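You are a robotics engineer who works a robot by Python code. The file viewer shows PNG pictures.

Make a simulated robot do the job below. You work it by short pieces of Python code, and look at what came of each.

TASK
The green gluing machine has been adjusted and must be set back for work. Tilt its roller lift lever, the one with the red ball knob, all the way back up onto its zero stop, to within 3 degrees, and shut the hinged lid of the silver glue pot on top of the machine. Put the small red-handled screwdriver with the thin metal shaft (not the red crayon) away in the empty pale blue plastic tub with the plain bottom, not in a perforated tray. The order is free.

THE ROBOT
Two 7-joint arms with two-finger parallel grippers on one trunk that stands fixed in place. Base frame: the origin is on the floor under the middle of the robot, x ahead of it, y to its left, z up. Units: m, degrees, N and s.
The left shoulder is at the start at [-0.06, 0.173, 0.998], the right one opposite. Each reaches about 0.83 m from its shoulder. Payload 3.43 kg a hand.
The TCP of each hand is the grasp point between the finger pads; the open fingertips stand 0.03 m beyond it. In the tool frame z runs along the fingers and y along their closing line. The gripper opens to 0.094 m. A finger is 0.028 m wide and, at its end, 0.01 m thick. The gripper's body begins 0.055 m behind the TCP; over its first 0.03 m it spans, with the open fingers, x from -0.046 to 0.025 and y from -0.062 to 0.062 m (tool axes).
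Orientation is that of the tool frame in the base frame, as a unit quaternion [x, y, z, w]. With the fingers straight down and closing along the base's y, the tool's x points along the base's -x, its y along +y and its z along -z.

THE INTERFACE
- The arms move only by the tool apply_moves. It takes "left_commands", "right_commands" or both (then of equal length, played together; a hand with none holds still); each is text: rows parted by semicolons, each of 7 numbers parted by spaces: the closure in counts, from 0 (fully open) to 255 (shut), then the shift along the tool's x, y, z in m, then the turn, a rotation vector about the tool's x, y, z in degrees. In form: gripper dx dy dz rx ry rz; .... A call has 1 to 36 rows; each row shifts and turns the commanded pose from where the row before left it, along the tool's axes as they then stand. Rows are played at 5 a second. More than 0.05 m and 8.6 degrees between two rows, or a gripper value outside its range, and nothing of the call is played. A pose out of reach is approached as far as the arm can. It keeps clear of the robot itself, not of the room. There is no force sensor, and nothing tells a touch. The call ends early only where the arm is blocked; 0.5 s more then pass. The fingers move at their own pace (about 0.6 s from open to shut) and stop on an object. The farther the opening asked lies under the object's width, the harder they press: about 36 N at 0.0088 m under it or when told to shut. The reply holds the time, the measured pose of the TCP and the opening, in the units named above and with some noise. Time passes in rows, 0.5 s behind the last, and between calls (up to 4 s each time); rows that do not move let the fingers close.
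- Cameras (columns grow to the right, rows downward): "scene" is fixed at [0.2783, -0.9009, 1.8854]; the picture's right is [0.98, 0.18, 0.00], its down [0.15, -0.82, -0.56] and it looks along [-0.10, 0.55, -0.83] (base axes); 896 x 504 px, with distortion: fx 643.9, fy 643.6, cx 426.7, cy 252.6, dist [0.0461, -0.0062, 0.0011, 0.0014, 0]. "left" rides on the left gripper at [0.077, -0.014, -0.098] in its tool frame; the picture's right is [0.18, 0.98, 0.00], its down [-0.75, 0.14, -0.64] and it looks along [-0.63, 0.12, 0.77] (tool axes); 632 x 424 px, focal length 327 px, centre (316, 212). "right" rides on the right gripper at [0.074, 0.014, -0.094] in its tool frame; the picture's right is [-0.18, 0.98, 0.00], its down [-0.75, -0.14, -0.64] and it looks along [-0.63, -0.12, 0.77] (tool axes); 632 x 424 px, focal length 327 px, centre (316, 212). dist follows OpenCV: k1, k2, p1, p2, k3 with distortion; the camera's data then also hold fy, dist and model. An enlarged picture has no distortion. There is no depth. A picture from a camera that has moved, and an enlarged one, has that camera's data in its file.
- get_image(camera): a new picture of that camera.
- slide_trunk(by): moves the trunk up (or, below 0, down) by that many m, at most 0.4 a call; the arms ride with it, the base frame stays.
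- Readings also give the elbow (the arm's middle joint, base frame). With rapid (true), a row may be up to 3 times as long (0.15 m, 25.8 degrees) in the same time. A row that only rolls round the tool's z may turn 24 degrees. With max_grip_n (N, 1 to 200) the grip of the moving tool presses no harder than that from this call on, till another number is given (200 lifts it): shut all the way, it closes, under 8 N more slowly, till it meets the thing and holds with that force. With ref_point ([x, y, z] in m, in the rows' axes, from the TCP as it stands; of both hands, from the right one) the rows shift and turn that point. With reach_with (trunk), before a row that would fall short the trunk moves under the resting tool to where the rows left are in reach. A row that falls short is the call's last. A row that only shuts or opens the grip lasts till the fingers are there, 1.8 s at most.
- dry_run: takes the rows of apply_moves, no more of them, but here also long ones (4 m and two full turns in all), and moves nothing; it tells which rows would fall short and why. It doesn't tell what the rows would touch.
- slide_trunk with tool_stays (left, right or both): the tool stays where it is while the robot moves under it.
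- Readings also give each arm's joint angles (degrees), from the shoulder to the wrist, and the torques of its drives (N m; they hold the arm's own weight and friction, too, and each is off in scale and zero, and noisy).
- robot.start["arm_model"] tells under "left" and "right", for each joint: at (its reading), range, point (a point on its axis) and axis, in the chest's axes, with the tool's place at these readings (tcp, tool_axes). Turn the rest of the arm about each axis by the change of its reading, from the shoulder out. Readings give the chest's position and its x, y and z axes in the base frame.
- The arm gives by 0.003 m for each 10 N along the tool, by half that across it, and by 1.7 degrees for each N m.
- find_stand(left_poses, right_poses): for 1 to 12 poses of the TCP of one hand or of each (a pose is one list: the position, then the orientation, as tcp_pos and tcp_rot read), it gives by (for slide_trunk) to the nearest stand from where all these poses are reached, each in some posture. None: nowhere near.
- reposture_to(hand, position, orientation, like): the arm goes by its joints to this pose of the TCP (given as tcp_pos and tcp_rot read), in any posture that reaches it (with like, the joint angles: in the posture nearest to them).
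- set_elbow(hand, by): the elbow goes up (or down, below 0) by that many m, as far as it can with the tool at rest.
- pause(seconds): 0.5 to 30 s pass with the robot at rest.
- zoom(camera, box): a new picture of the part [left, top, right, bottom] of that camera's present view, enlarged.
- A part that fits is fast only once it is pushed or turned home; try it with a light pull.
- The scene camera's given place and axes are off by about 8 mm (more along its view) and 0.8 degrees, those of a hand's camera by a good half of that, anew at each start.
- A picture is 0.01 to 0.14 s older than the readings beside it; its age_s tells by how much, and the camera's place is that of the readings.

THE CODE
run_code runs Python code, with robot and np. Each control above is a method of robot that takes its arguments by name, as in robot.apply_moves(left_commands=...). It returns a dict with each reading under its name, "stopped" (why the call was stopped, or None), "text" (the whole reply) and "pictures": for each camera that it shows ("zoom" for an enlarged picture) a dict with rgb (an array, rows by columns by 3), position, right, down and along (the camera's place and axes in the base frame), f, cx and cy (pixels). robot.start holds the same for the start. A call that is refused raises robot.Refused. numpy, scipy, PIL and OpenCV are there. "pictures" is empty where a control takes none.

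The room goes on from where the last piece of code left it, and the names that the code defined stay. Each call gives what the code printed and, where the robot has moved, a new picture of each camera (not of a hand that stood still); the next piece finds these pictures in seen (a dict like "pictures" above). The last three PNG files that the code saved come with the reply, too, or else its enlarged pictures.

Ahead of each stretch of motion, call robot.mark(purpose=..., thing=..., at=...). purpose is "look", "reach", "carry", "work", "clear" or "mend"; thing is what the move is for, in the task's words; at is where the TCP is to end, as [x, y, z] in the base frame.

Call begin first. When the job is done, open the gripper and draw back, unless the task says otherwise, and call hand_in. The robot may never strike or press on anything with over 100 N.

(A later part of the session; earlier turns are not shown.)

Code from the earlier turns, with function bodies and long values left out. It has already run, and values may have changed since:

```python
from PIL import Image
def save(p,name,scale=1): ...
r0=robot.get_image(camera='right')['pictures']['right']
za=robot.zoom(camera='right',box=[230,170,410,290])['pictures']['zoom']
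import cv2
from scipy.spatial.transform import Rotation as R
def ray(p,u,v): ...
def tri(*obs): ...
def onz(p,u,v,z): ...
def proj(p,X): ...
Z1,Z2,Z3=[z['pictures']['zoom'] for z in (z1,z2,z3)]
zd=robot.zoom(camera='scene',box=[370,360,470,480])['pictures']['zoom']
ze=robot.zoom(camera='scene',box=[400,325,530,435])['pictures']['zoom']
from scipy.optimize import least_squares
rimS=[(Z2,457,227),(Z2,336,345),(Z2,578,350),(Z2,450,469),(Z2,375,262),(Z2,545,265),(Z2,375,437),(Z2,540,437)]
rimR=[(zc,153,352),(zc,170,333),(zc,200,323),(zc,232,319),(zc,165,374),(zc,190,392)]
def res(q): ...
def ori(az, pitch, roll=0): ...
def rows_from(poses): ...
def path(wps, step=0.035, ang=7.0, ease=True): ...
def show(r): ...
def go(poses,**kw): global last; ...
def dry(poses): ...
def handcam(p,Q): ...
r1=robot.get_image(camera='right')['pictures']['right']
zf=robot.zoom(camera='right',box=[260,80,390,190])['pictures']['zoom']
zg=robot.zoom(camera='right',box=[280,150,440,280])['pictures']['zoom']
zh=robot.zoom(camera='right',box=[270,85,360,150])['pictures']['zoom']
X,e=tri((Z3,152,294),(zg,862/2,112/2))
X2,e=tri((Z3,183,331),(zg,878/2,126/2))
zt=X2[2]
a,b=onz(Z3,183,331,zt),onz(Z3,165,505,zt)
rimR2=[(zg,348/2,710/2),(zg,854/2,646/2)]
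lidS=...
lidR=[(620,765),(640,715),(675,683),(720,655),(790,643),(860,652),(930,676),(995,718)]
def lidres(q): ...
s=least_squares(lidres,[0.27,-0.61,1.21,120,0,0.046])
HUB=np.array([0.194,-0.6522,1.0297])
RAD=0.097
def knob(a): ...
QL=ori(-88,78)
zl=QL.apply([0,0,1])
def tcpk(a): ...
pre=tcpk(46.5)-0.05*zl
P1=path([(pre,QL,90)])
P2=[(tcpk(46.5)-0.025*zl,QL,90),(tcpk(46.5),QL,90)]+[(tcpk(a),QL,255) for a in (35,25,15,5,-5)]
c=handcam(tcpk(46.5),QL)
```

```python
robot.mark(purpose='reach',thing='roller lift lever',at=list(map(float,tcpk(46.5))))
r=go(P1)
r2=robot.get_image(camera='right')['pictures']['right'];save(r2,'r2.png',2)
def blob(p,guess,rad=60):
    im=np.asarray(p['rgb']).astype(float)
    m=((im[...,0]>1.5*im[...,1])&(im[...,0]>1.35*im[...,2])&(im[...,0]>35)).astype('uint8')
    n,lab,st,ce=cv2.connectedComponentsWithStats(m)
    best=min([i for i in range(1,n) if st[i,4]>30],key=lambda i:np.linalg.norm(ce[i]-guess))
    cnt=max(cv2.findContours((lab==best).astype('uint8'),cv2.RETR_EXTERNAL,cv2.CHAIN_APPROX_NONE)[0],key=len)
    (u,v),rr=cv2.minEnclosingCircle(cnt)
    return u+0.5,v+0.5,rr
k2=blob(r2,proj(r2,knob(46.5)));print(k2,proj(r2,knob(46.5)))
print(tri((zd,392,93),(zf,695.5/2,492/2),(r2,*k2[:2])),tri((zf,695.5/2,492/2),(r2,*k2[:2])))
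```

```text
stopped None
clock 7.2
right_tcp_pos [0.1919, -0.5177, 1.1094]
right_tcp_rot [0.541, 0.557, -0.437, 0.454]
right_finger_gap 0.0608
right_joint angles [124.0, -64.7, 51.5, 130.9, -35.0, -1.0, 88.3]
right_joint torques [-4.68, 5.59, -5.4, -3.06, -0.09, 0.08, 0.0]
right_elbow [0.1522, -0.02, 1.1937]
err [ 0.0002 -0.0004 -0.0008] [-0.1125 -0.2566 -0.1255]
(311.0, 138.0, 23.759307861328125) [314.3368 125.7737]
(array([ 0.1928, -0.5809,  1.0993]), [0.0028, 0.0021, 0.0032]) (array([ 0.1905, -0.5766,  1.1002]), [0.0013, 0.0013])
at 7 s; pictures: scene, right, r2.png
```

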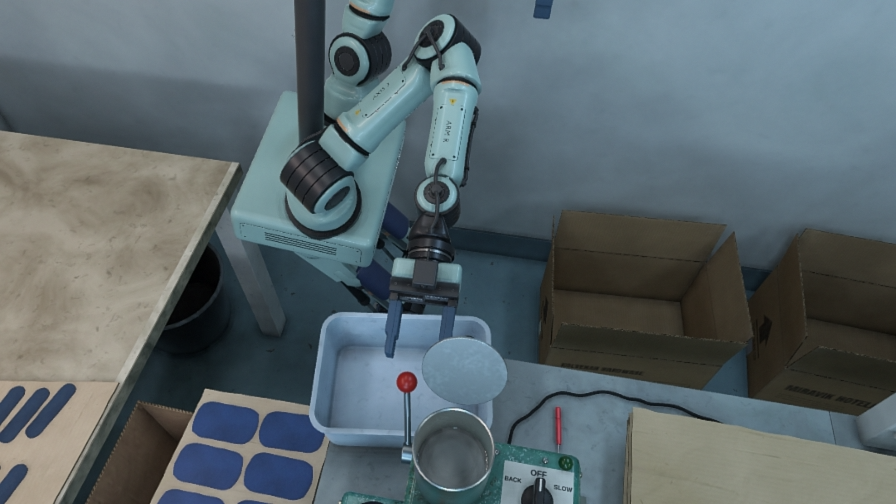

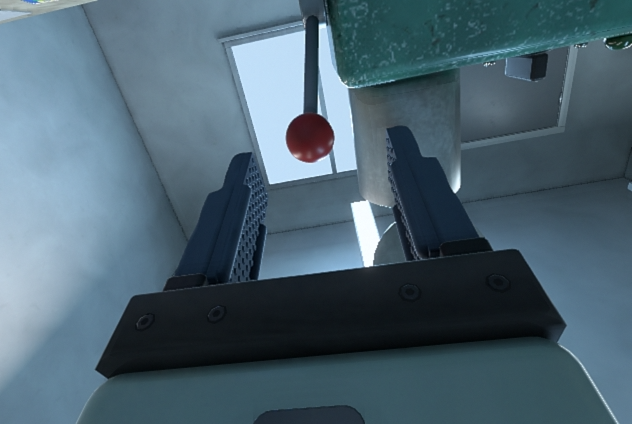

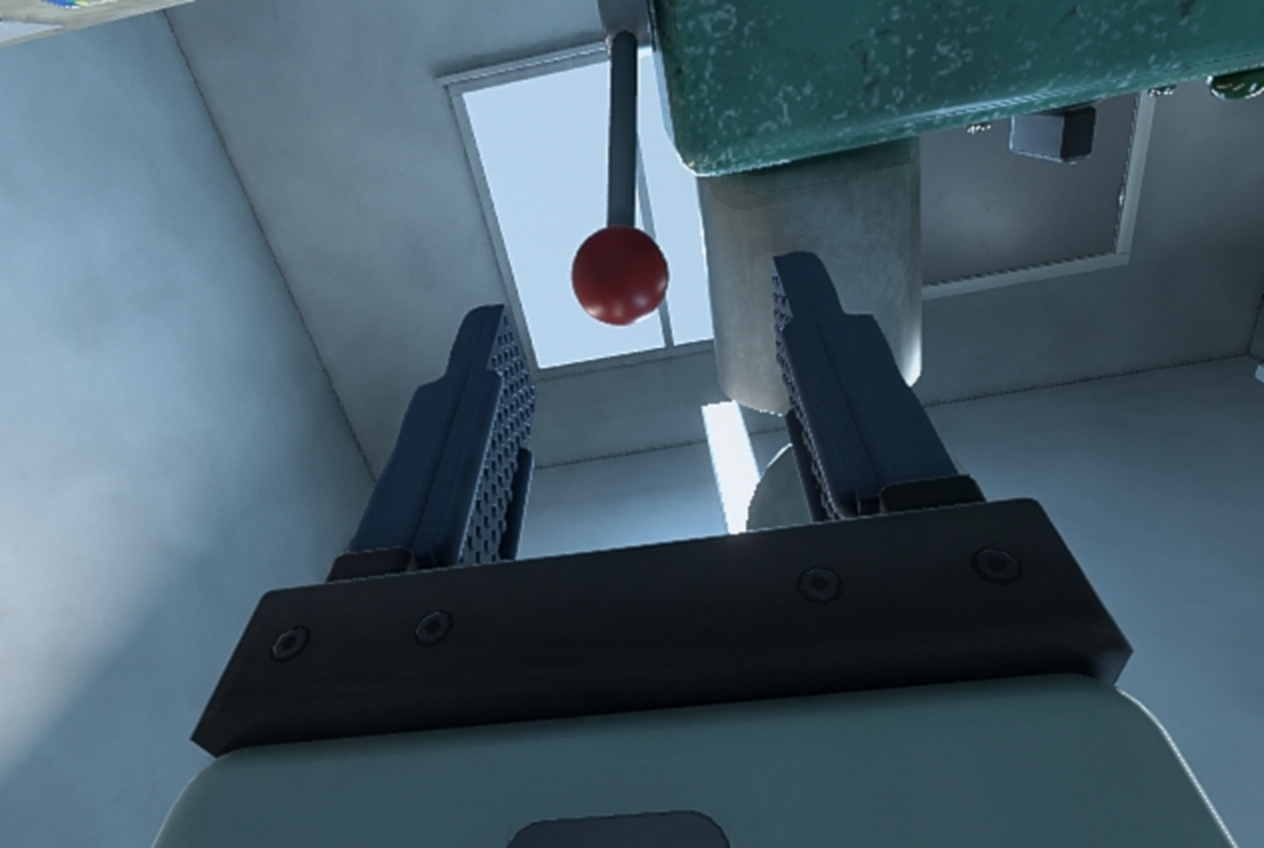

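```python
zi=robot.zoom(camera='scene',box=[350,250,500,400])['pictures']['zoom']
zj=robot.zoom(camera='right',box=[220,100,440,240])['pictures']['zoom']
zk=robot.zoom(camera='right',box=[270,0,400,100])['pictures']['zoom']
p2,Q2=np.array(r['right_tcp_pos']),R.from_quat(r['right_tcp_rot'])
from PIL import ImageDraw
def overlay(p,pts,name,scale=2):
    im=Image.fromarray(np.asarray(p['rgb']).astype('uint8'));im=im.resize((int(im.width*scale),int(im.height*scale)),Image.LANCZOS);d=ImageDraw.Draw(im)
    for X in pts:
        u,v=proj(p,X)*scale;d.ellipse([u-3,v-3,u+3,v+3],outline=(255,255,0))
    im.save(name)
g=0.0608/2
tips=[p2+Q2.apply([sx*0.014,sy*g,z]) for sx in(-1,0,1) for sy in(-1,1) for z in (0.03,0)]
overlay(zi,tips,'zi.png',1.5);overlay(zj,tips,'zj.png');save(zk,'zk.png',2)
for z in (zi,zj,zk): print({a:b for a,b in z.items() if a in('f','cx','cy')}, z['rgb'].shape)
```

```text
{'f': 2175.2, 'cx': 453.7, 'cy': 8.9} (506, 896, 3)
{'f': 939.1, 'cx': 275.8, 'cy': 332.7} (424, 632, 3)
{'f': 1386.1, 'cx': 235.4, 'cy': 898.9} (424, 632, 3)
at 7 s; pictures: zi.png, zj.png, zk.png
```

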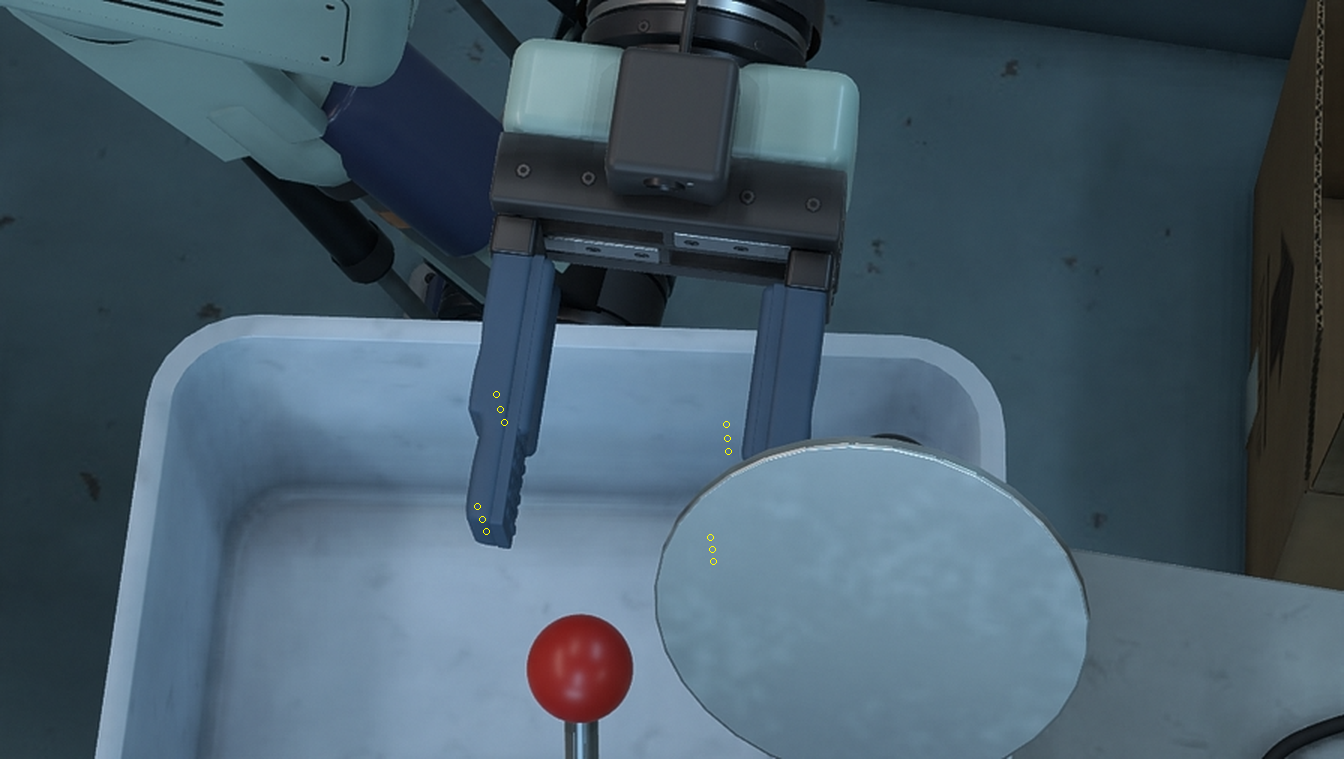

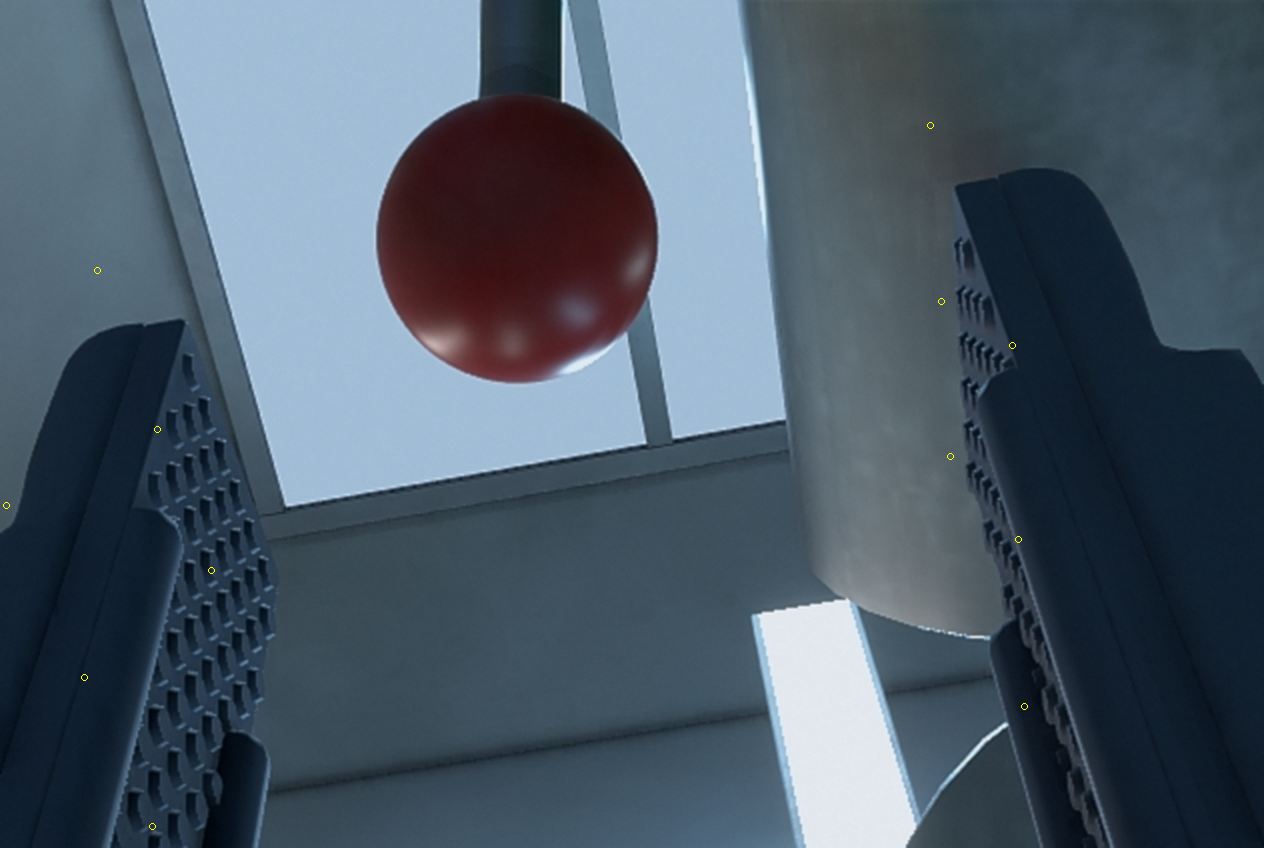

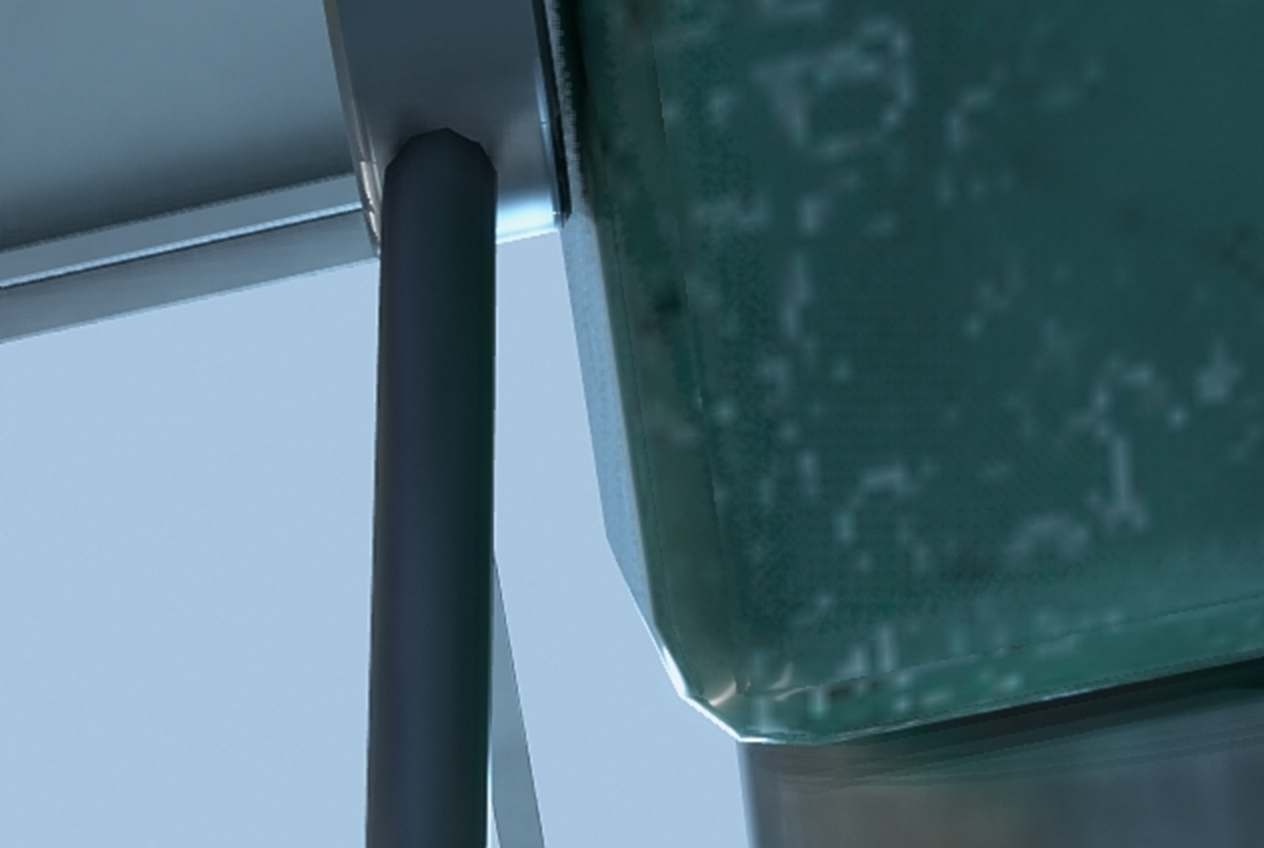

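```python
p0,Q0=np.array(robot.start['right_tcp_pos']),R.from_quat(robot.start['right_tcp_rot'])
def corr(p,kind,q):
    A=np.array([p['right'],p['down'],p['along']]).T
    t,w=(q[0:3],q[3:6]) if kind=='s' else (q[6:9],q[9:12])
    B=A@R.from_rotvec(w,degrees=True).as_matrix()
    o=dict(p);o['position']=np.array(p['position'])+A@t;o['right'],o['down'],o['along']=B.T
    return o
W={'knob':[(zd,'s',392,93),(zf,'h',695.5/2,492/2),(zj,'h',517.5/2,238/2)],
   'root':[(zd,'s',397,356),(zh,'h',530/2,425/2),(zk,'h',440/2,175/2)],
   'hubface':[(zd,'s',377,390),(zh,'h',421/2,385/2)],
   'screw':[(Z3,'s',152,294),(zg,'h',431,56),(r2,'h',978/2,127/2)],
   'screw2':[(Z3,'s',347,328),(r2,'h',1161/2,89/2)],
   'label':[(Z3,'s',183,331),(zg,'h',439,63)],
   'sd_end':[(Z3,'s',401,112),(za,'h',412,179)],
   'sd_j':[(Z3,'s',403,263),(za,'h',309,198)]}
names=list(W)
X0=np.concatenate([tri(*[(p,u,v) for p,k,u,v in W[n]])[0] for n in names])
def T2(x): return p2+Q2.apply(x)
def ba(x):
    q=x[:12];w,sx,sz,a,b,kr=x[12:18];X=x[18:].reshape(-1,3);out=[]
    out+=list(q[0:3]/[0.006,0.006,0.01])+list(q[3:6]/0.6)+list(q[6:9]/0.0035)+list(q[9:12]/0.35)
    def ob(p,k,P,u,v,sig):
        c=corr(p,k,q);dist=(P-c['position'])@c['along'];out.extend((proj(c,P)-[u,v])/c['f']*dist/sig)
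    for n,P in zip(names,X):
        for p,k,u,v in W[n]: ob(p,k,P,u,v,0.0006 if n=='knob' else 0.0012)
    for (p,k,u,v),rr in zip(W['knob'],(44.5,124.5/2,140.5/2)):
        c=corr(p,k,q);dist=(X[0]-c['position'])@c['along'];out.append((rr/c['f']*dist-kr)/0.00015)
    g=0.0308
    ob(zi,'s',T2([0,-g,0.03]),507/1.5,536/1.5,0.001)
    ob(zj,'h',T2([w,-g,0.03]),183/2,320/2,0.0007);ob(zj,'h',T2([w,g,0.03]),955/2,186/2,0.0007);ob(zj,'h',T2([-w,-g,0.03]),277/2,570/2,0.0012)
    for y,(u,v),(u2,v2) in zip((-a,-b,b,a),((523,171),(588,178),(747,197),(813,204)),((289,643),(433,627),(819,584),(996,565))):
        ob(zi,'s',T2([-sx,y,sz]),u/1.5,v/1.5,0.001);ob(r2,'h',T2([sx,y,sz]),u2/2,v2/2,0.0007)
    return np.array(out)
s=least_squares(ba,np.r_[np.zeros(12),0.011,0.02,-0.065,0.038,0.02,0.0137,X0],x_scale='jac')
CQ=s.x[:12];print(CQ,s.x[12:18]);print(np.round(s.fun,1))
WP=dict(zip(names,s.x[18:].reshape(-1,3)));print(WP)
```

```text
[-0.0055  0.003   0.0049  0.4481 -0.0526  0.2735 -0.0037 -0.0008 -0.012
 -0.2548 -0.0557  0.1376] [ 0.0127  0.0234 -0.0625  0.0383  0.021   0.0136]
[-0.9  0.5  0.5  0.7 -0.1  0.5 -1.1 -0.2 -3.4 -0.7 -0.2  0.4 -0.2 -0.
  0.7  0.6 -0.7 -0.5 -0.3 -0.2  0.7  1.1 -0.6 -0.9 -0.5  0.1  0.5 -0.
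 -0.4 -0.1  0.3  0.7  0.1 -0.7 -0.   0.   0.   0.   0.1 -0.1 -0.1 -0.
  0.2 -0.3 -0.3 -0.2  0.2 -0.2 -0.3 -0.2 -0.2  0.9 -0.7 -0.3  0.4 -0.2
 -0.1  0.   0.  -0.5 -0.1  0.5  0.  -0.2  0.1  0.4  0.2 -0.1  0.1  0.1
  0.   0.2 -0.  -0.   0.2  0.2 -0.1]
{'knob': array([ 0.1871, -0.5778,  1.0973]), 'root': array([ 0.1985, -0.6384,  1.0397]), 'hubface': array([ 0.1935, -0.6475,  1.0304]), 'screw': array([ 0.3119, -0.6431,  1.0869]), 'screw2': array([ 0.3707, -0.6434,  1.0871]), 'label': array([ 0.323 , -0.6519,  1.0848]), 'sd_end': array([ 0.4269, -0.4408,  0.768 ]), 'sd_j': array([ 0.4318, -0.5072,  0.7669])}
at 7 s; pictures: none, as the robot has not moved
```

```python
im=Image.new('RGB',(1200,600))
for i,(p,c) in enumerate(((r0,(218,159)),(r0,(425,122)))):
    im.paste(Image.fromarray(np.asarray(p['rgb']).astype('uint8')).crop((c[0]-25,c[1]-25,c[0]+25,c[1]+25)).resize((600,600),Image.BICUBIC),(600*i,0))
im2=Image.new('RGB',(1200,600))
for i,(p,c) in enumerate(((r1,(218,159)),(r1,(425,122)))):
    im2.paste(Image.fromarray(np.asarray(p['rgb']).astype('uint8')).crop((c[0]-25,c[1]-25,c[0]+25,c[1]+25)).resize((600,600),Image.BICUBIC),(600*i,0))
im.point(lambda v:min(255,v*2)).save('a.png');im2.point(lambda v:min(255,v*2)).save('b.png')
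c=corr(r0,'h',CQ)
for sy in(-1,1): print(proj(c,p0+Q0.apply([0.0127,sy*0.0474,0.03])), proj(r0,p0+Q0.apply([0.0127,sy*0.0474,0.03])))
```

```text
[220.2758 158.3265] [203.4131 153.1816]
[426.8122 123.1615] [427.4061 114.8944]
at 7 s; pictures: a.png, b.png
```

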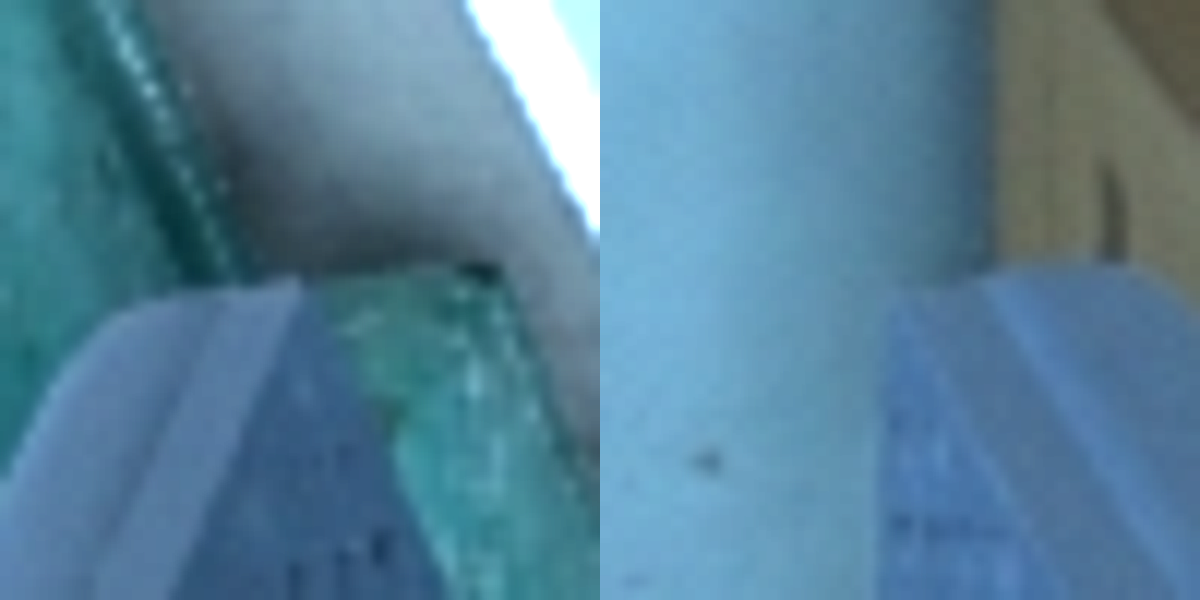

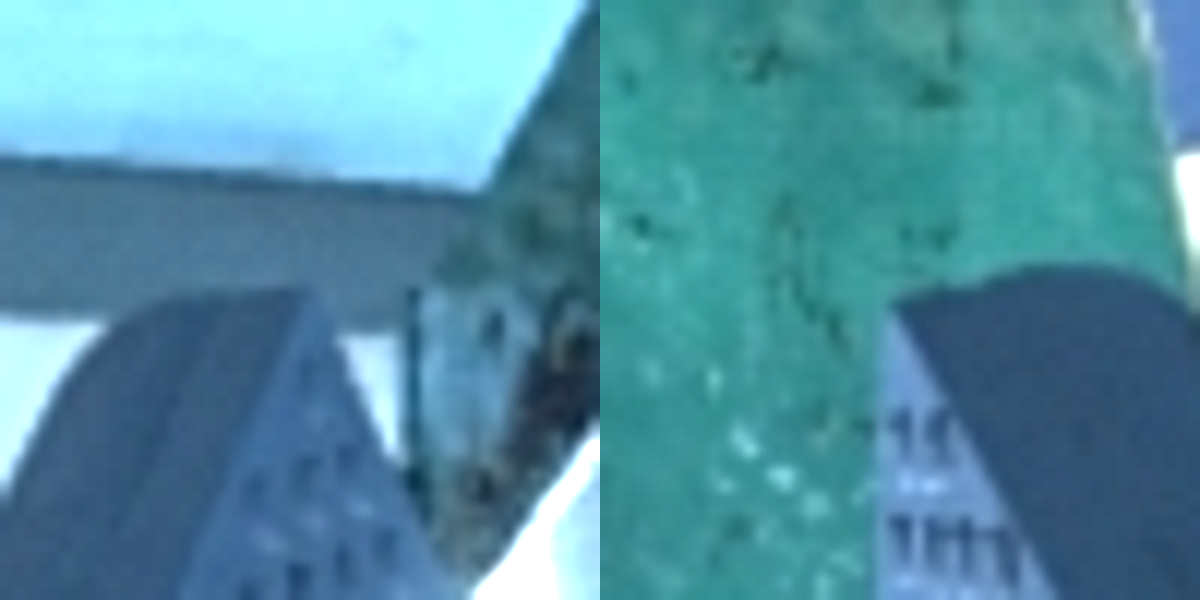

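```python
HUB=np.array([0.1875,-0.6475,1.0308]);RAD=0.0966
robot.mark(purpose='reach',thing='roller lift lever',at=list(map(float,tcpk(46.2))))
P=path([(tcpk(46.2),QL,120)],step=0.02)
r=go(P+[(tcpk(46.2),QL,255)],max_grip_n=12)
def hz(box,name):
    z=robot.zoom(camera='right',box=box)['pictures']['zoom'];save(z,name,2);return z
def sz(box,name):
    z=robot.zoom(camera='scene',box=box)['pictures']['zoom'];save(z,name,1.4);return z
g0=hz([220,100,440,260],'g0.png');s0=sz([350,320,500,480],'s0.png')
```

```text
stopped None
clock 10.9
right_tcp_pos [0.1864, -0.5623, 1.0996]
right_tcp_rot [0.539, 0.559, -0.438, 0.453]
right_finger_gap 0.0278
right_joint angles [129.7, -56.4, 55.3, 127.8, 19.8, -7.0, 30.9]
right_joint torques [-4.14, 4.74, -4.96, -2.96, 0.06, -1.08, 0.01]
right_elbow [0.1615, -0.0714, 1.2119]
err [-0.0006 -0.0002 -0.0014] [-0.1182  0.0732  0.0244]
at 11 s; pictures: scene, right, g0.png, s0.png
```

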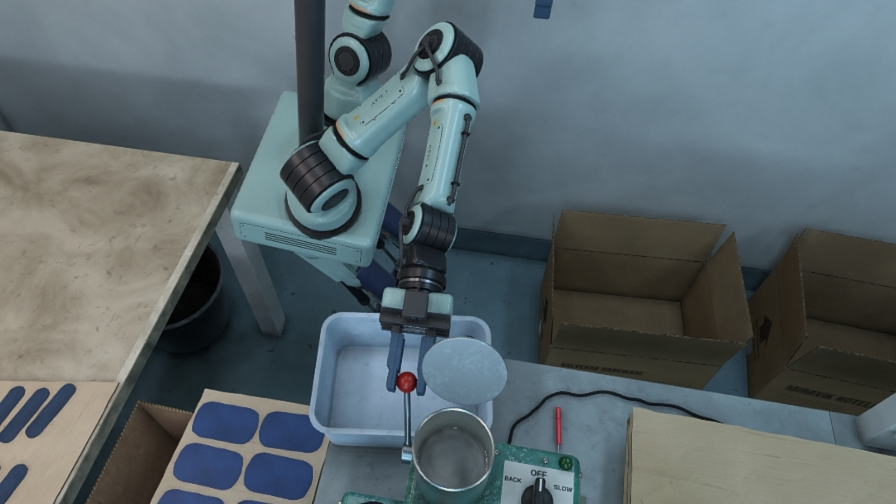

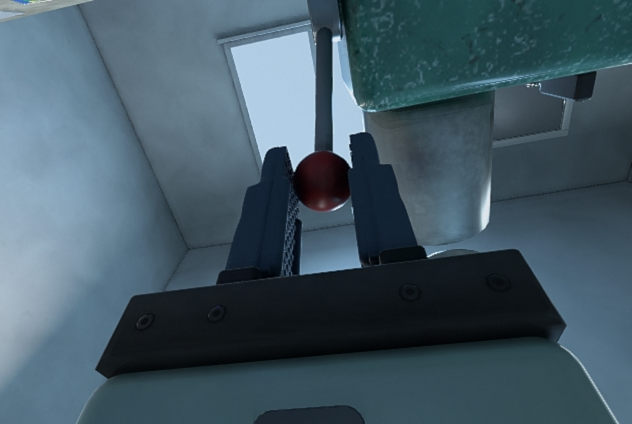

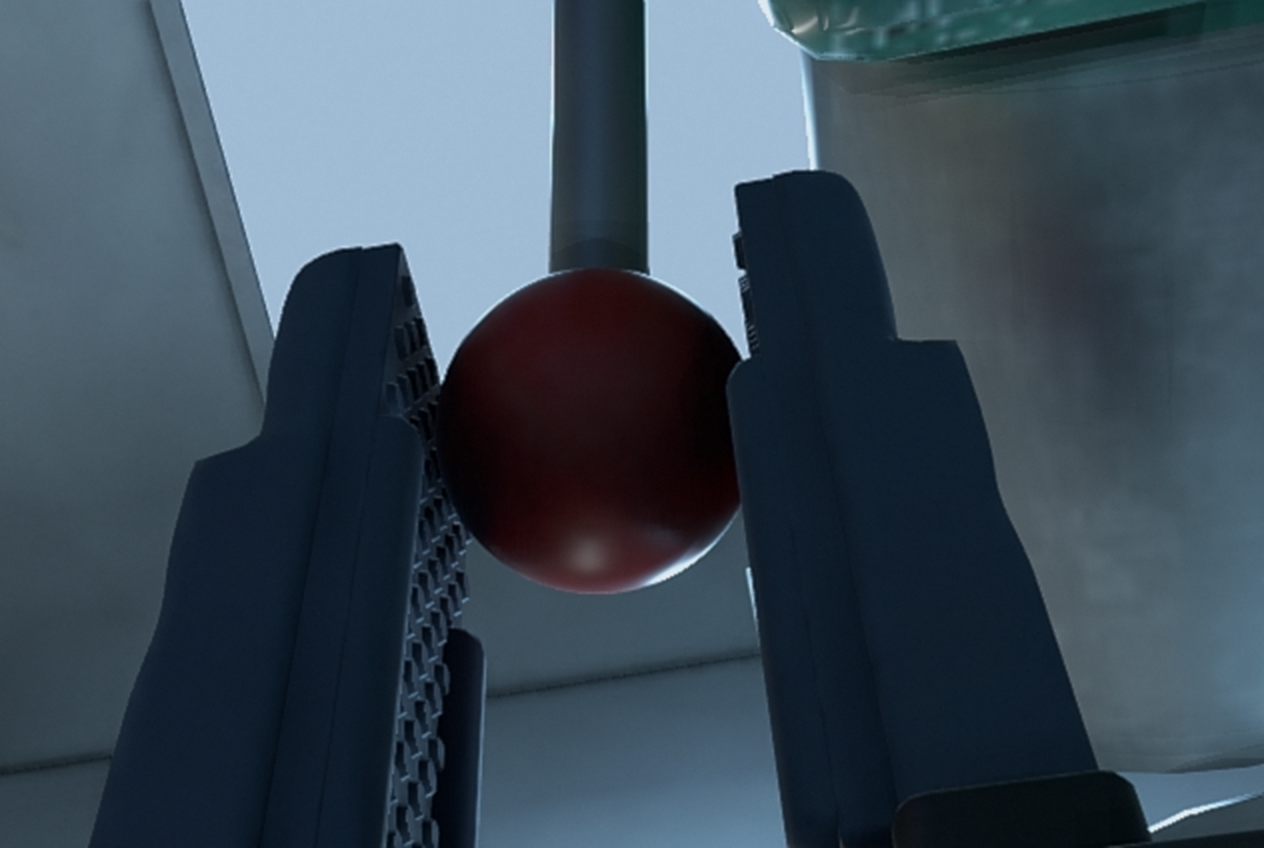

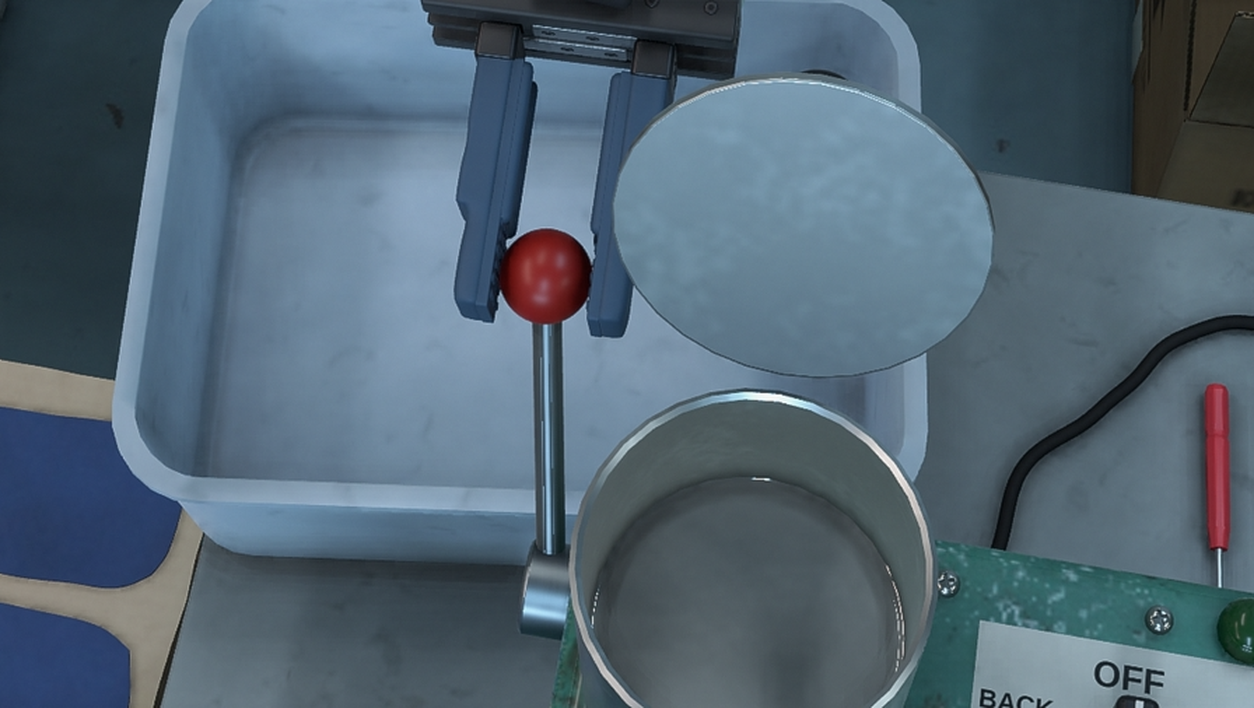

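```python
def arc(a0,a1,n): return [(tcpk(a),QL,255) for a in np.linspace(a0,a1,n+1)[1:]]
P=[(tcpk(a),QL,255) for a in (44,40,35,30,25,20,16,13.5,12)]
d=robot.dry_run(right_commands=rows_from(P))['text'];print(d)
if 'every row' in d:
    robot.mark(purpose='work',thing='roller lift lever',at=list(map(float,tcpk(0))))
    r=go(P)
    g1=hz([220,100,440,260],'g1.png');s1=sz([350,320,500,480],'s1.png')
    def lever_angle(p,u,v):
        o,d=ray(corr(p,'s',CQ),u,v)
        A=np.linspace(-30,60,901);e=[np.linalg.norm(np.cross(knob(a)-o,d)) for a in A];return A[np.argmin(e)],min(e)
    for s_,a in((s0,46),(s1,12)):
        k=blob(s_,proj(corr(s_,'s',CQ),knob(a)));print(k,lever_angle(s_,*k[:2]))
```

```text
every row is in reach
stopped None
clock 13.1
right_tcp_pos [0.1876, -0.6103, 1.1278]
right_tcp_rot [0.54, 0.56, -0.436, 0.452]
right_finger_gap 0.0278
right_joint angles [129.6, -43.4, 55.7, 118.4, 54.1, -9.2, -12.5]
right_joint torques [-2.42, 2.89, -5.75, -4.29, -0.07, -2.22, -0.02]
right_elbow [0.1323, -0.1279, 1.2526]
err [ 0.0006  0.0015 -0.0008] [0.1737 0.0154 0.0758]
(390.0, 197.89393615722656, 33.69586944580078) (np.float64(45.3), np.float64(2.6653019257391282e-05))
(365.0, 283.7464904785156, 35.84092712402344) (np.float64(13.100000000000001), np.float64(6.057689100616119e-05))
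at 13 s; pictures: scene, right, g1.png, s1.png
```

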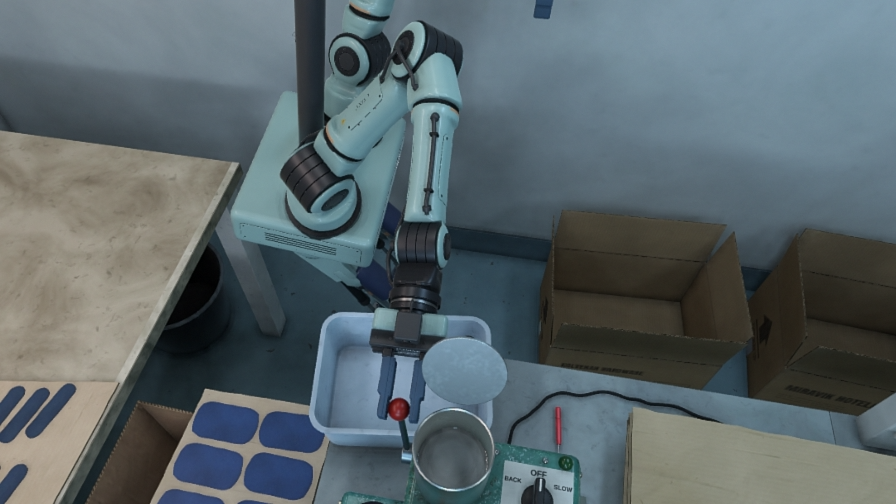

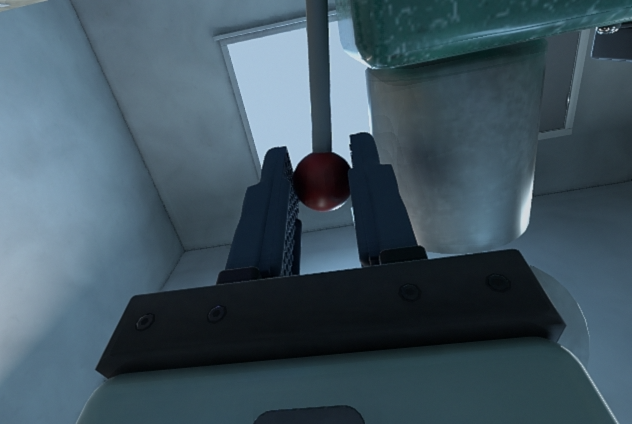

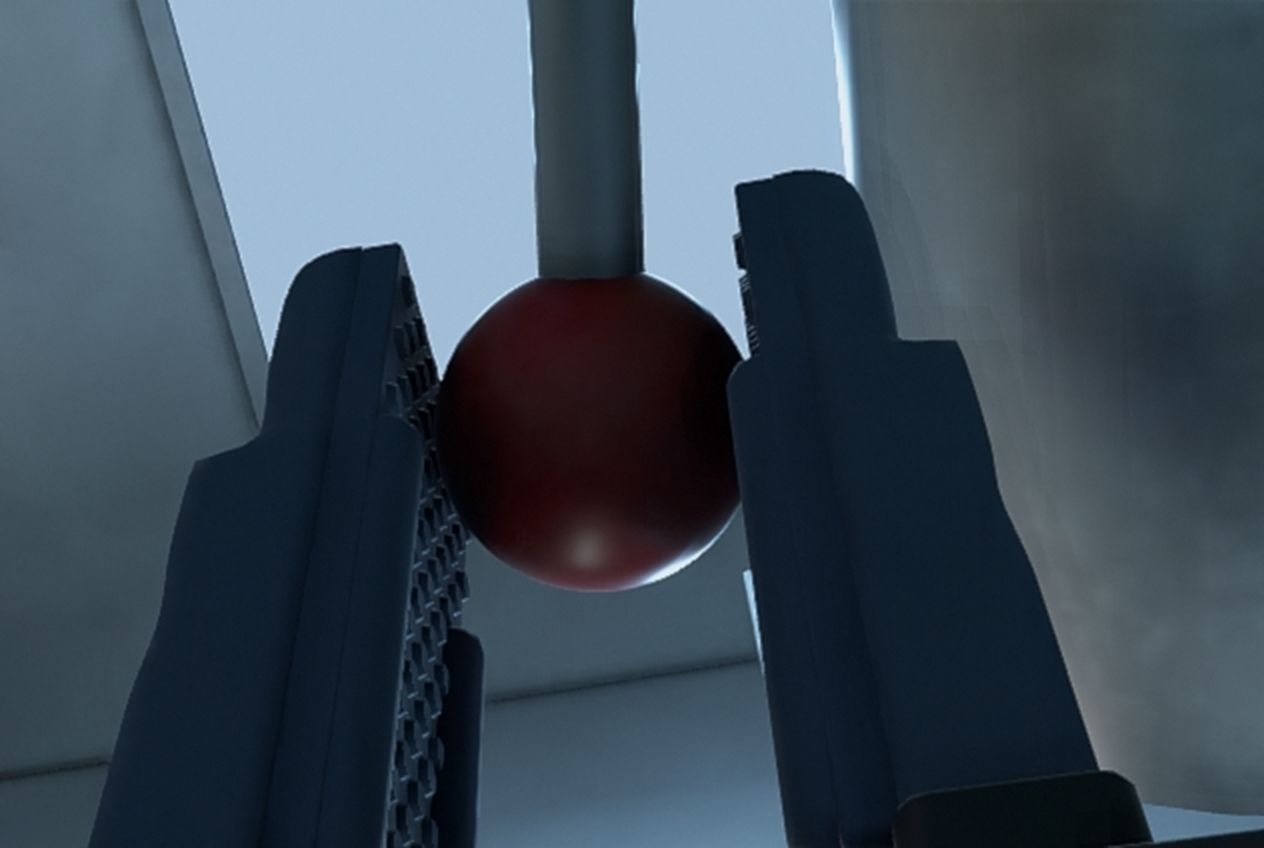

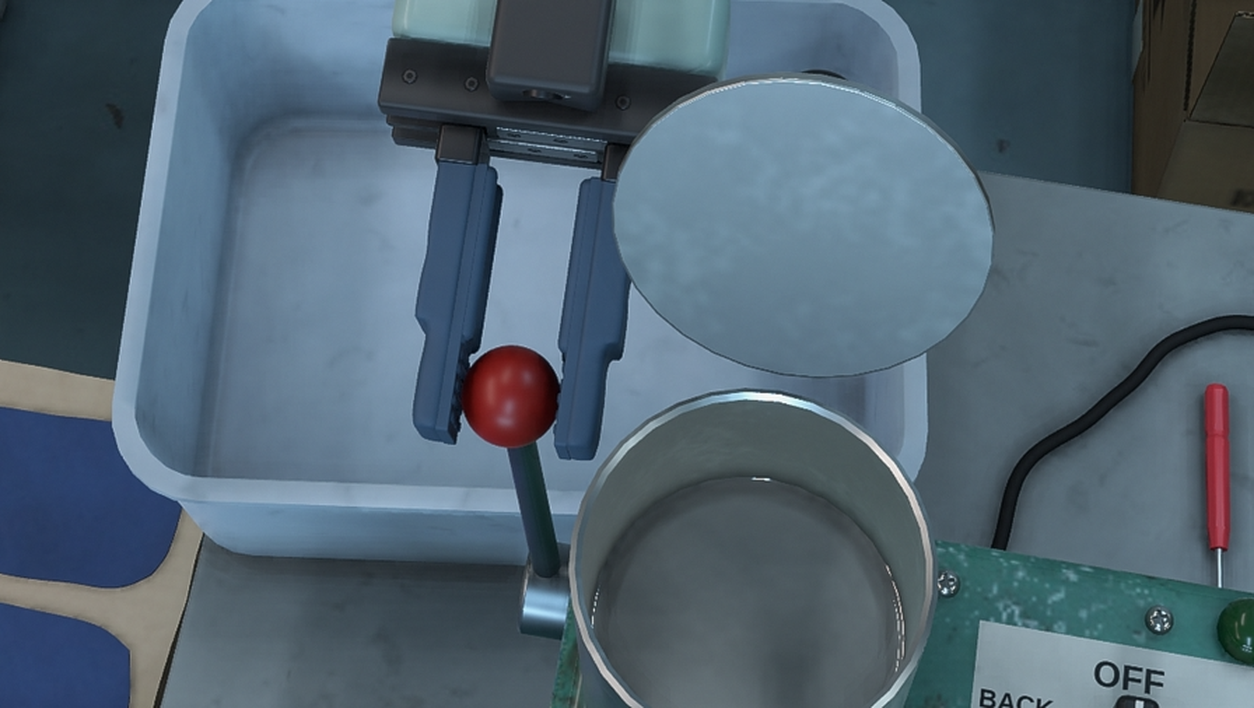

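```python
def potres(q):
    out=[np.linalg.norm(onz(corr(p,'s',CQ),u,v,q[2])[:2]-q[:2])-q[3] for p,u,v in rimS]
    out+=[np.linalg.norm(onz(corr(p,'h',CQ),u,v,q[2])[:2]-q[:2])-q[3] for p,u,v in rimR]
    for p,u,v in [(zg,348/2,700/2),(zg,852/2,636/2),(zj,765/2,200/2),(r2,921/2,250/2),(g0,808/2,100/2),(g1,840/2,80/2)]:
        o,d=ray(corr(p,'h',CQ),u,v);d=d[:2]/np.linalg.norm(d[:2]);w=q[:2]-o[:2];out.append(2*(abs(w[0]*d[1]-w[1]*d[0])-q[3]))
    return out
s=least_squares(potres,[0.26,-0.675,1.18,0.045]);POT=s.x;print(s.x,s.fun)
for a in (0,-4,-8,-12):
    print(a,[round(float(np.linalg.norm((tcpk(a)+QL.apply([x,0.014+t,z]))[:2]-POT[:2])-POT[3]),4) for x,t,z in ((0.012,0.01,0.03),(-0.012,0.01,0.03),(0.014,0.016,0.007),(-0.014,0.016,0.007))], QL.apply([0,1,0]))
dry([(tcpk(a),QL,255) for a in (10,7,4,1,-2,-4,-5)])
```

```text
[ 0.2608 -0.6796  1.1831  0.0445] [ 0.0012  0.0006 -0.0001 -0.0001 -0.0002  0.0011  0.0006 -0.0006  0.0002
  0.0002  0.0006  0.001   0.      0.001   0.0011  0.0009 -0.0021 -0.0017
  0.0003 -0.0013]
0 [0.0091, 0.0071, 0.0182, 0.014] [0.9994 0.0349 0.    ]
-4 [0.0067, 0.0053, 0.0136, 0.0098] [0.9994 0.0349 0.    ]
-8 [0.0052, 0.0044, 0.0094, 0.0061] [0.9994 0.0349 0.    ]
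-12 [0.0045, 0.0044, 0.0058, 0.003] [0.9994 0.0349 0.    ]
7 every row is in reach
at 13 s; pictures: scene
```

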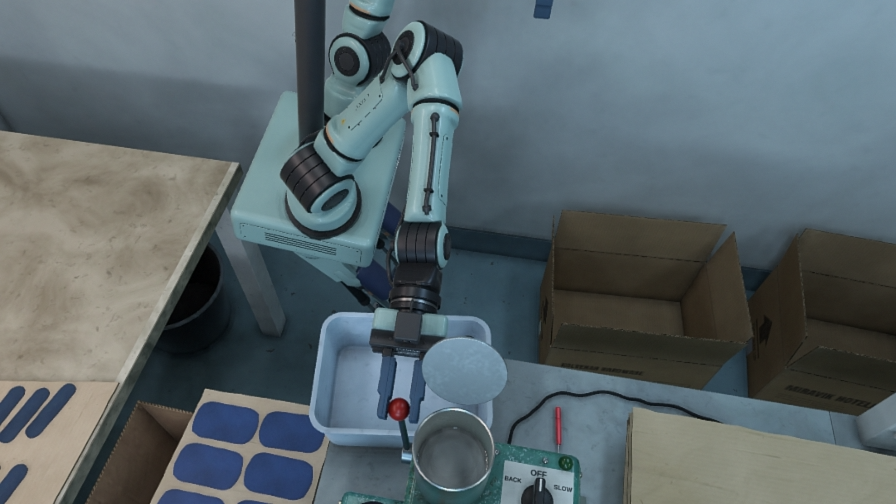

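```python
r=go([(tcpk(a),QL,255) for a in (10,7,4,1,-2,-4,-5)])
g2=hz([220,100,440,260],'g2.png');s2=sz([350,320,500,480],'s2.png')
k=blob(s2,proj(corr(s2,'s',CQ),knob(0)));print(k,lever_angle(s2,*k[:2]))
```

```text
stopped None
clock 15.1
right_tcp_pos [0.1866, -0.6407, 1.1309]
right_tcp_rot [0.54, 0.56, -0.436, 0.452]
right_finger_gap 0.0278
right_joint angles [129.1, -33.8, 59.1, 113.6, 65.0, -15.4, -29.5]
right_joint torques [-2.66, 1.17, -4.64, -4.54, -0.45, -1.88, 0.03]
right_elbow [0.1095, -0.1693, 1.273]
err [-0.0004 -0.0004  0.0005] [0.1737 0.0154 0.0758]
(349.5, 354.1369934082031, 36.85480499267578) (np.float64(-4.0), np.float64(6.244074822555361e-05))
at 15 s; pictures: scene, right, g2.png, s2.png
```

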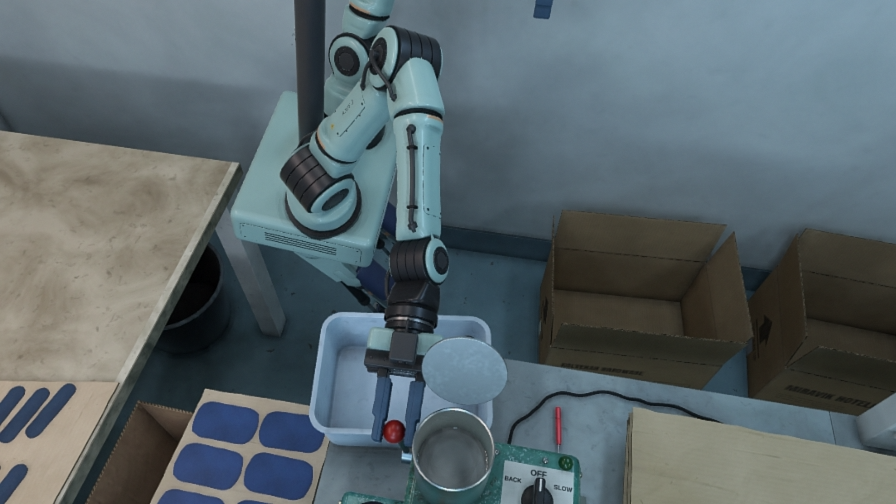

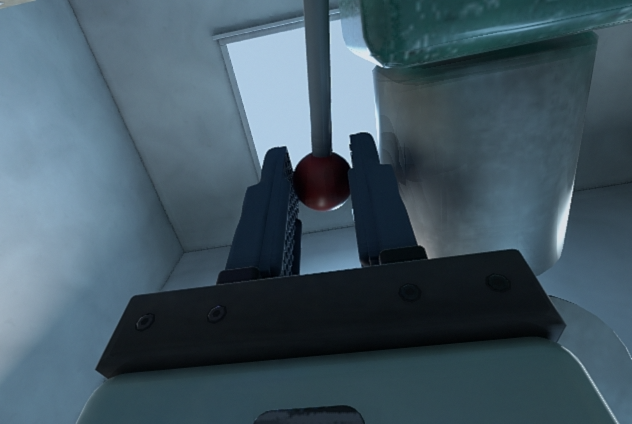

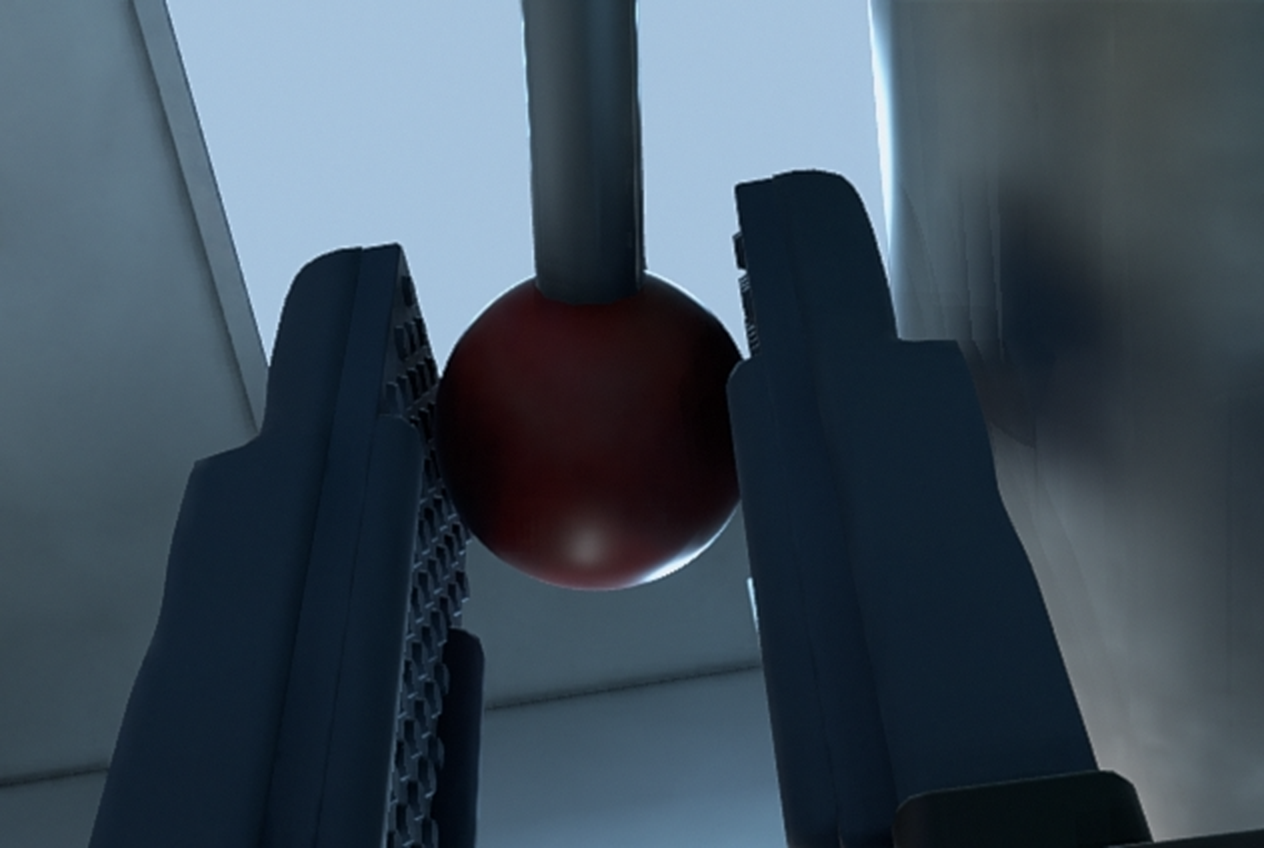

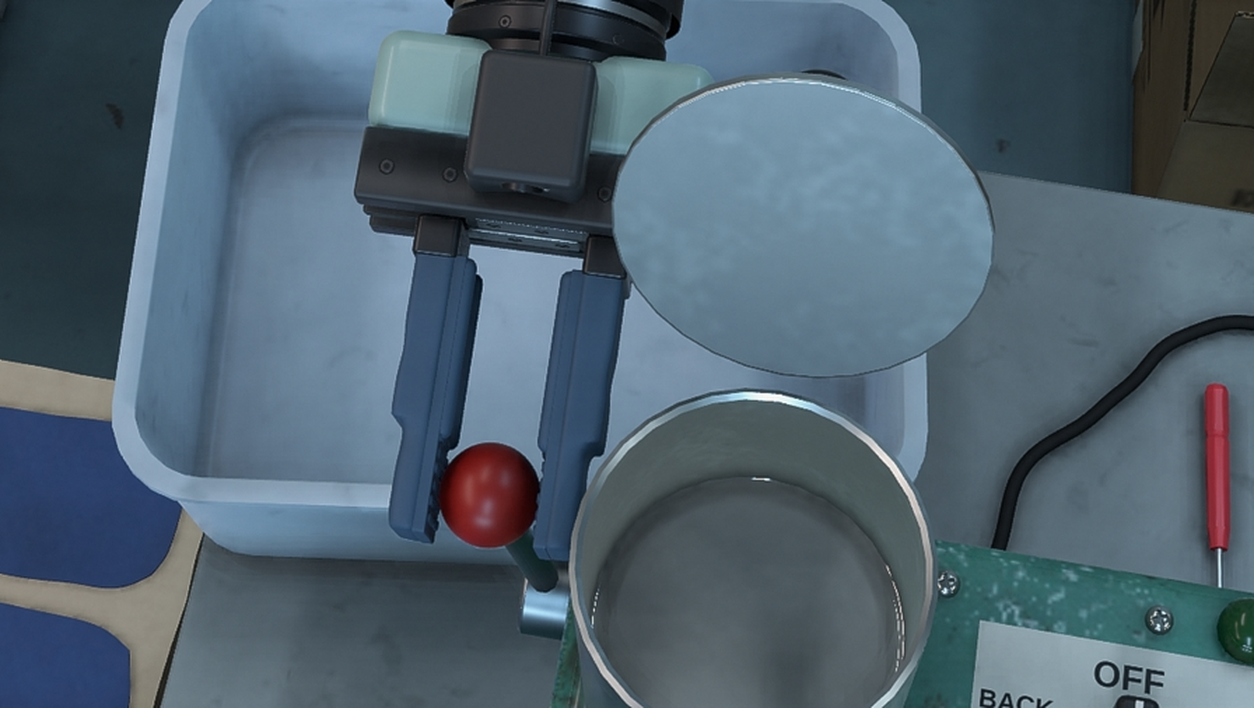

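```python
def lp(a,az,g=255):
    Q=ori(az,78);return (knob(a)-0.016*Q.apply([0,0,1]),Q,g)
P=[lp(a,az) for a,az in ((-6.5,-86),(-9,-83.5),(-12,-81.5),(-15,-80),(-17,-80),(-18,-80))]
d=robot.dry_run(right_commands=rows_from(P))['text'];print(d)
if 'every row' in d:
    robot.mark(purpose='work',thing='roller lift lever',at=list(map(float,P[-1][0])))
    r=go(P)
    g3=hz([220,100,440,260],'g3.png');s3=sz([350,344,500,504],'s3.png')
    k=blob(s3,proj(corr(s3,'s',CQ),knob(-15)));print(k,lever_angle(s3,*k[:2]))
```

```text
every row is in reach
stopped None
clock 16.8
right_tcp_pos [0.1857, -0.6582, 1.1292]
right_tcp_rot [0.499, 0.595, -0.406, 0.482]
right_finger_gap 0.0276
right_joint angles [111.6, -19.3, 49.4, 114.2, 45.2, -23.3, -25.8]
right_joint torques [0.48, -2.38, -3.08, -5.0, -0.37, -1.32, -0.02]
right_elbow [0.0401, -0.2166, 1.3041]
err [0.0009 0.0037 0.0032] [-0.141   0.0976 -0.0678]
(341.0, 321.5, 37.566707611083984) (np.float64(-13.399999999999999), np.float64(6.788441585033196e-05))
at 17 s; pictures: scene, right, g3.png, s3.png
```

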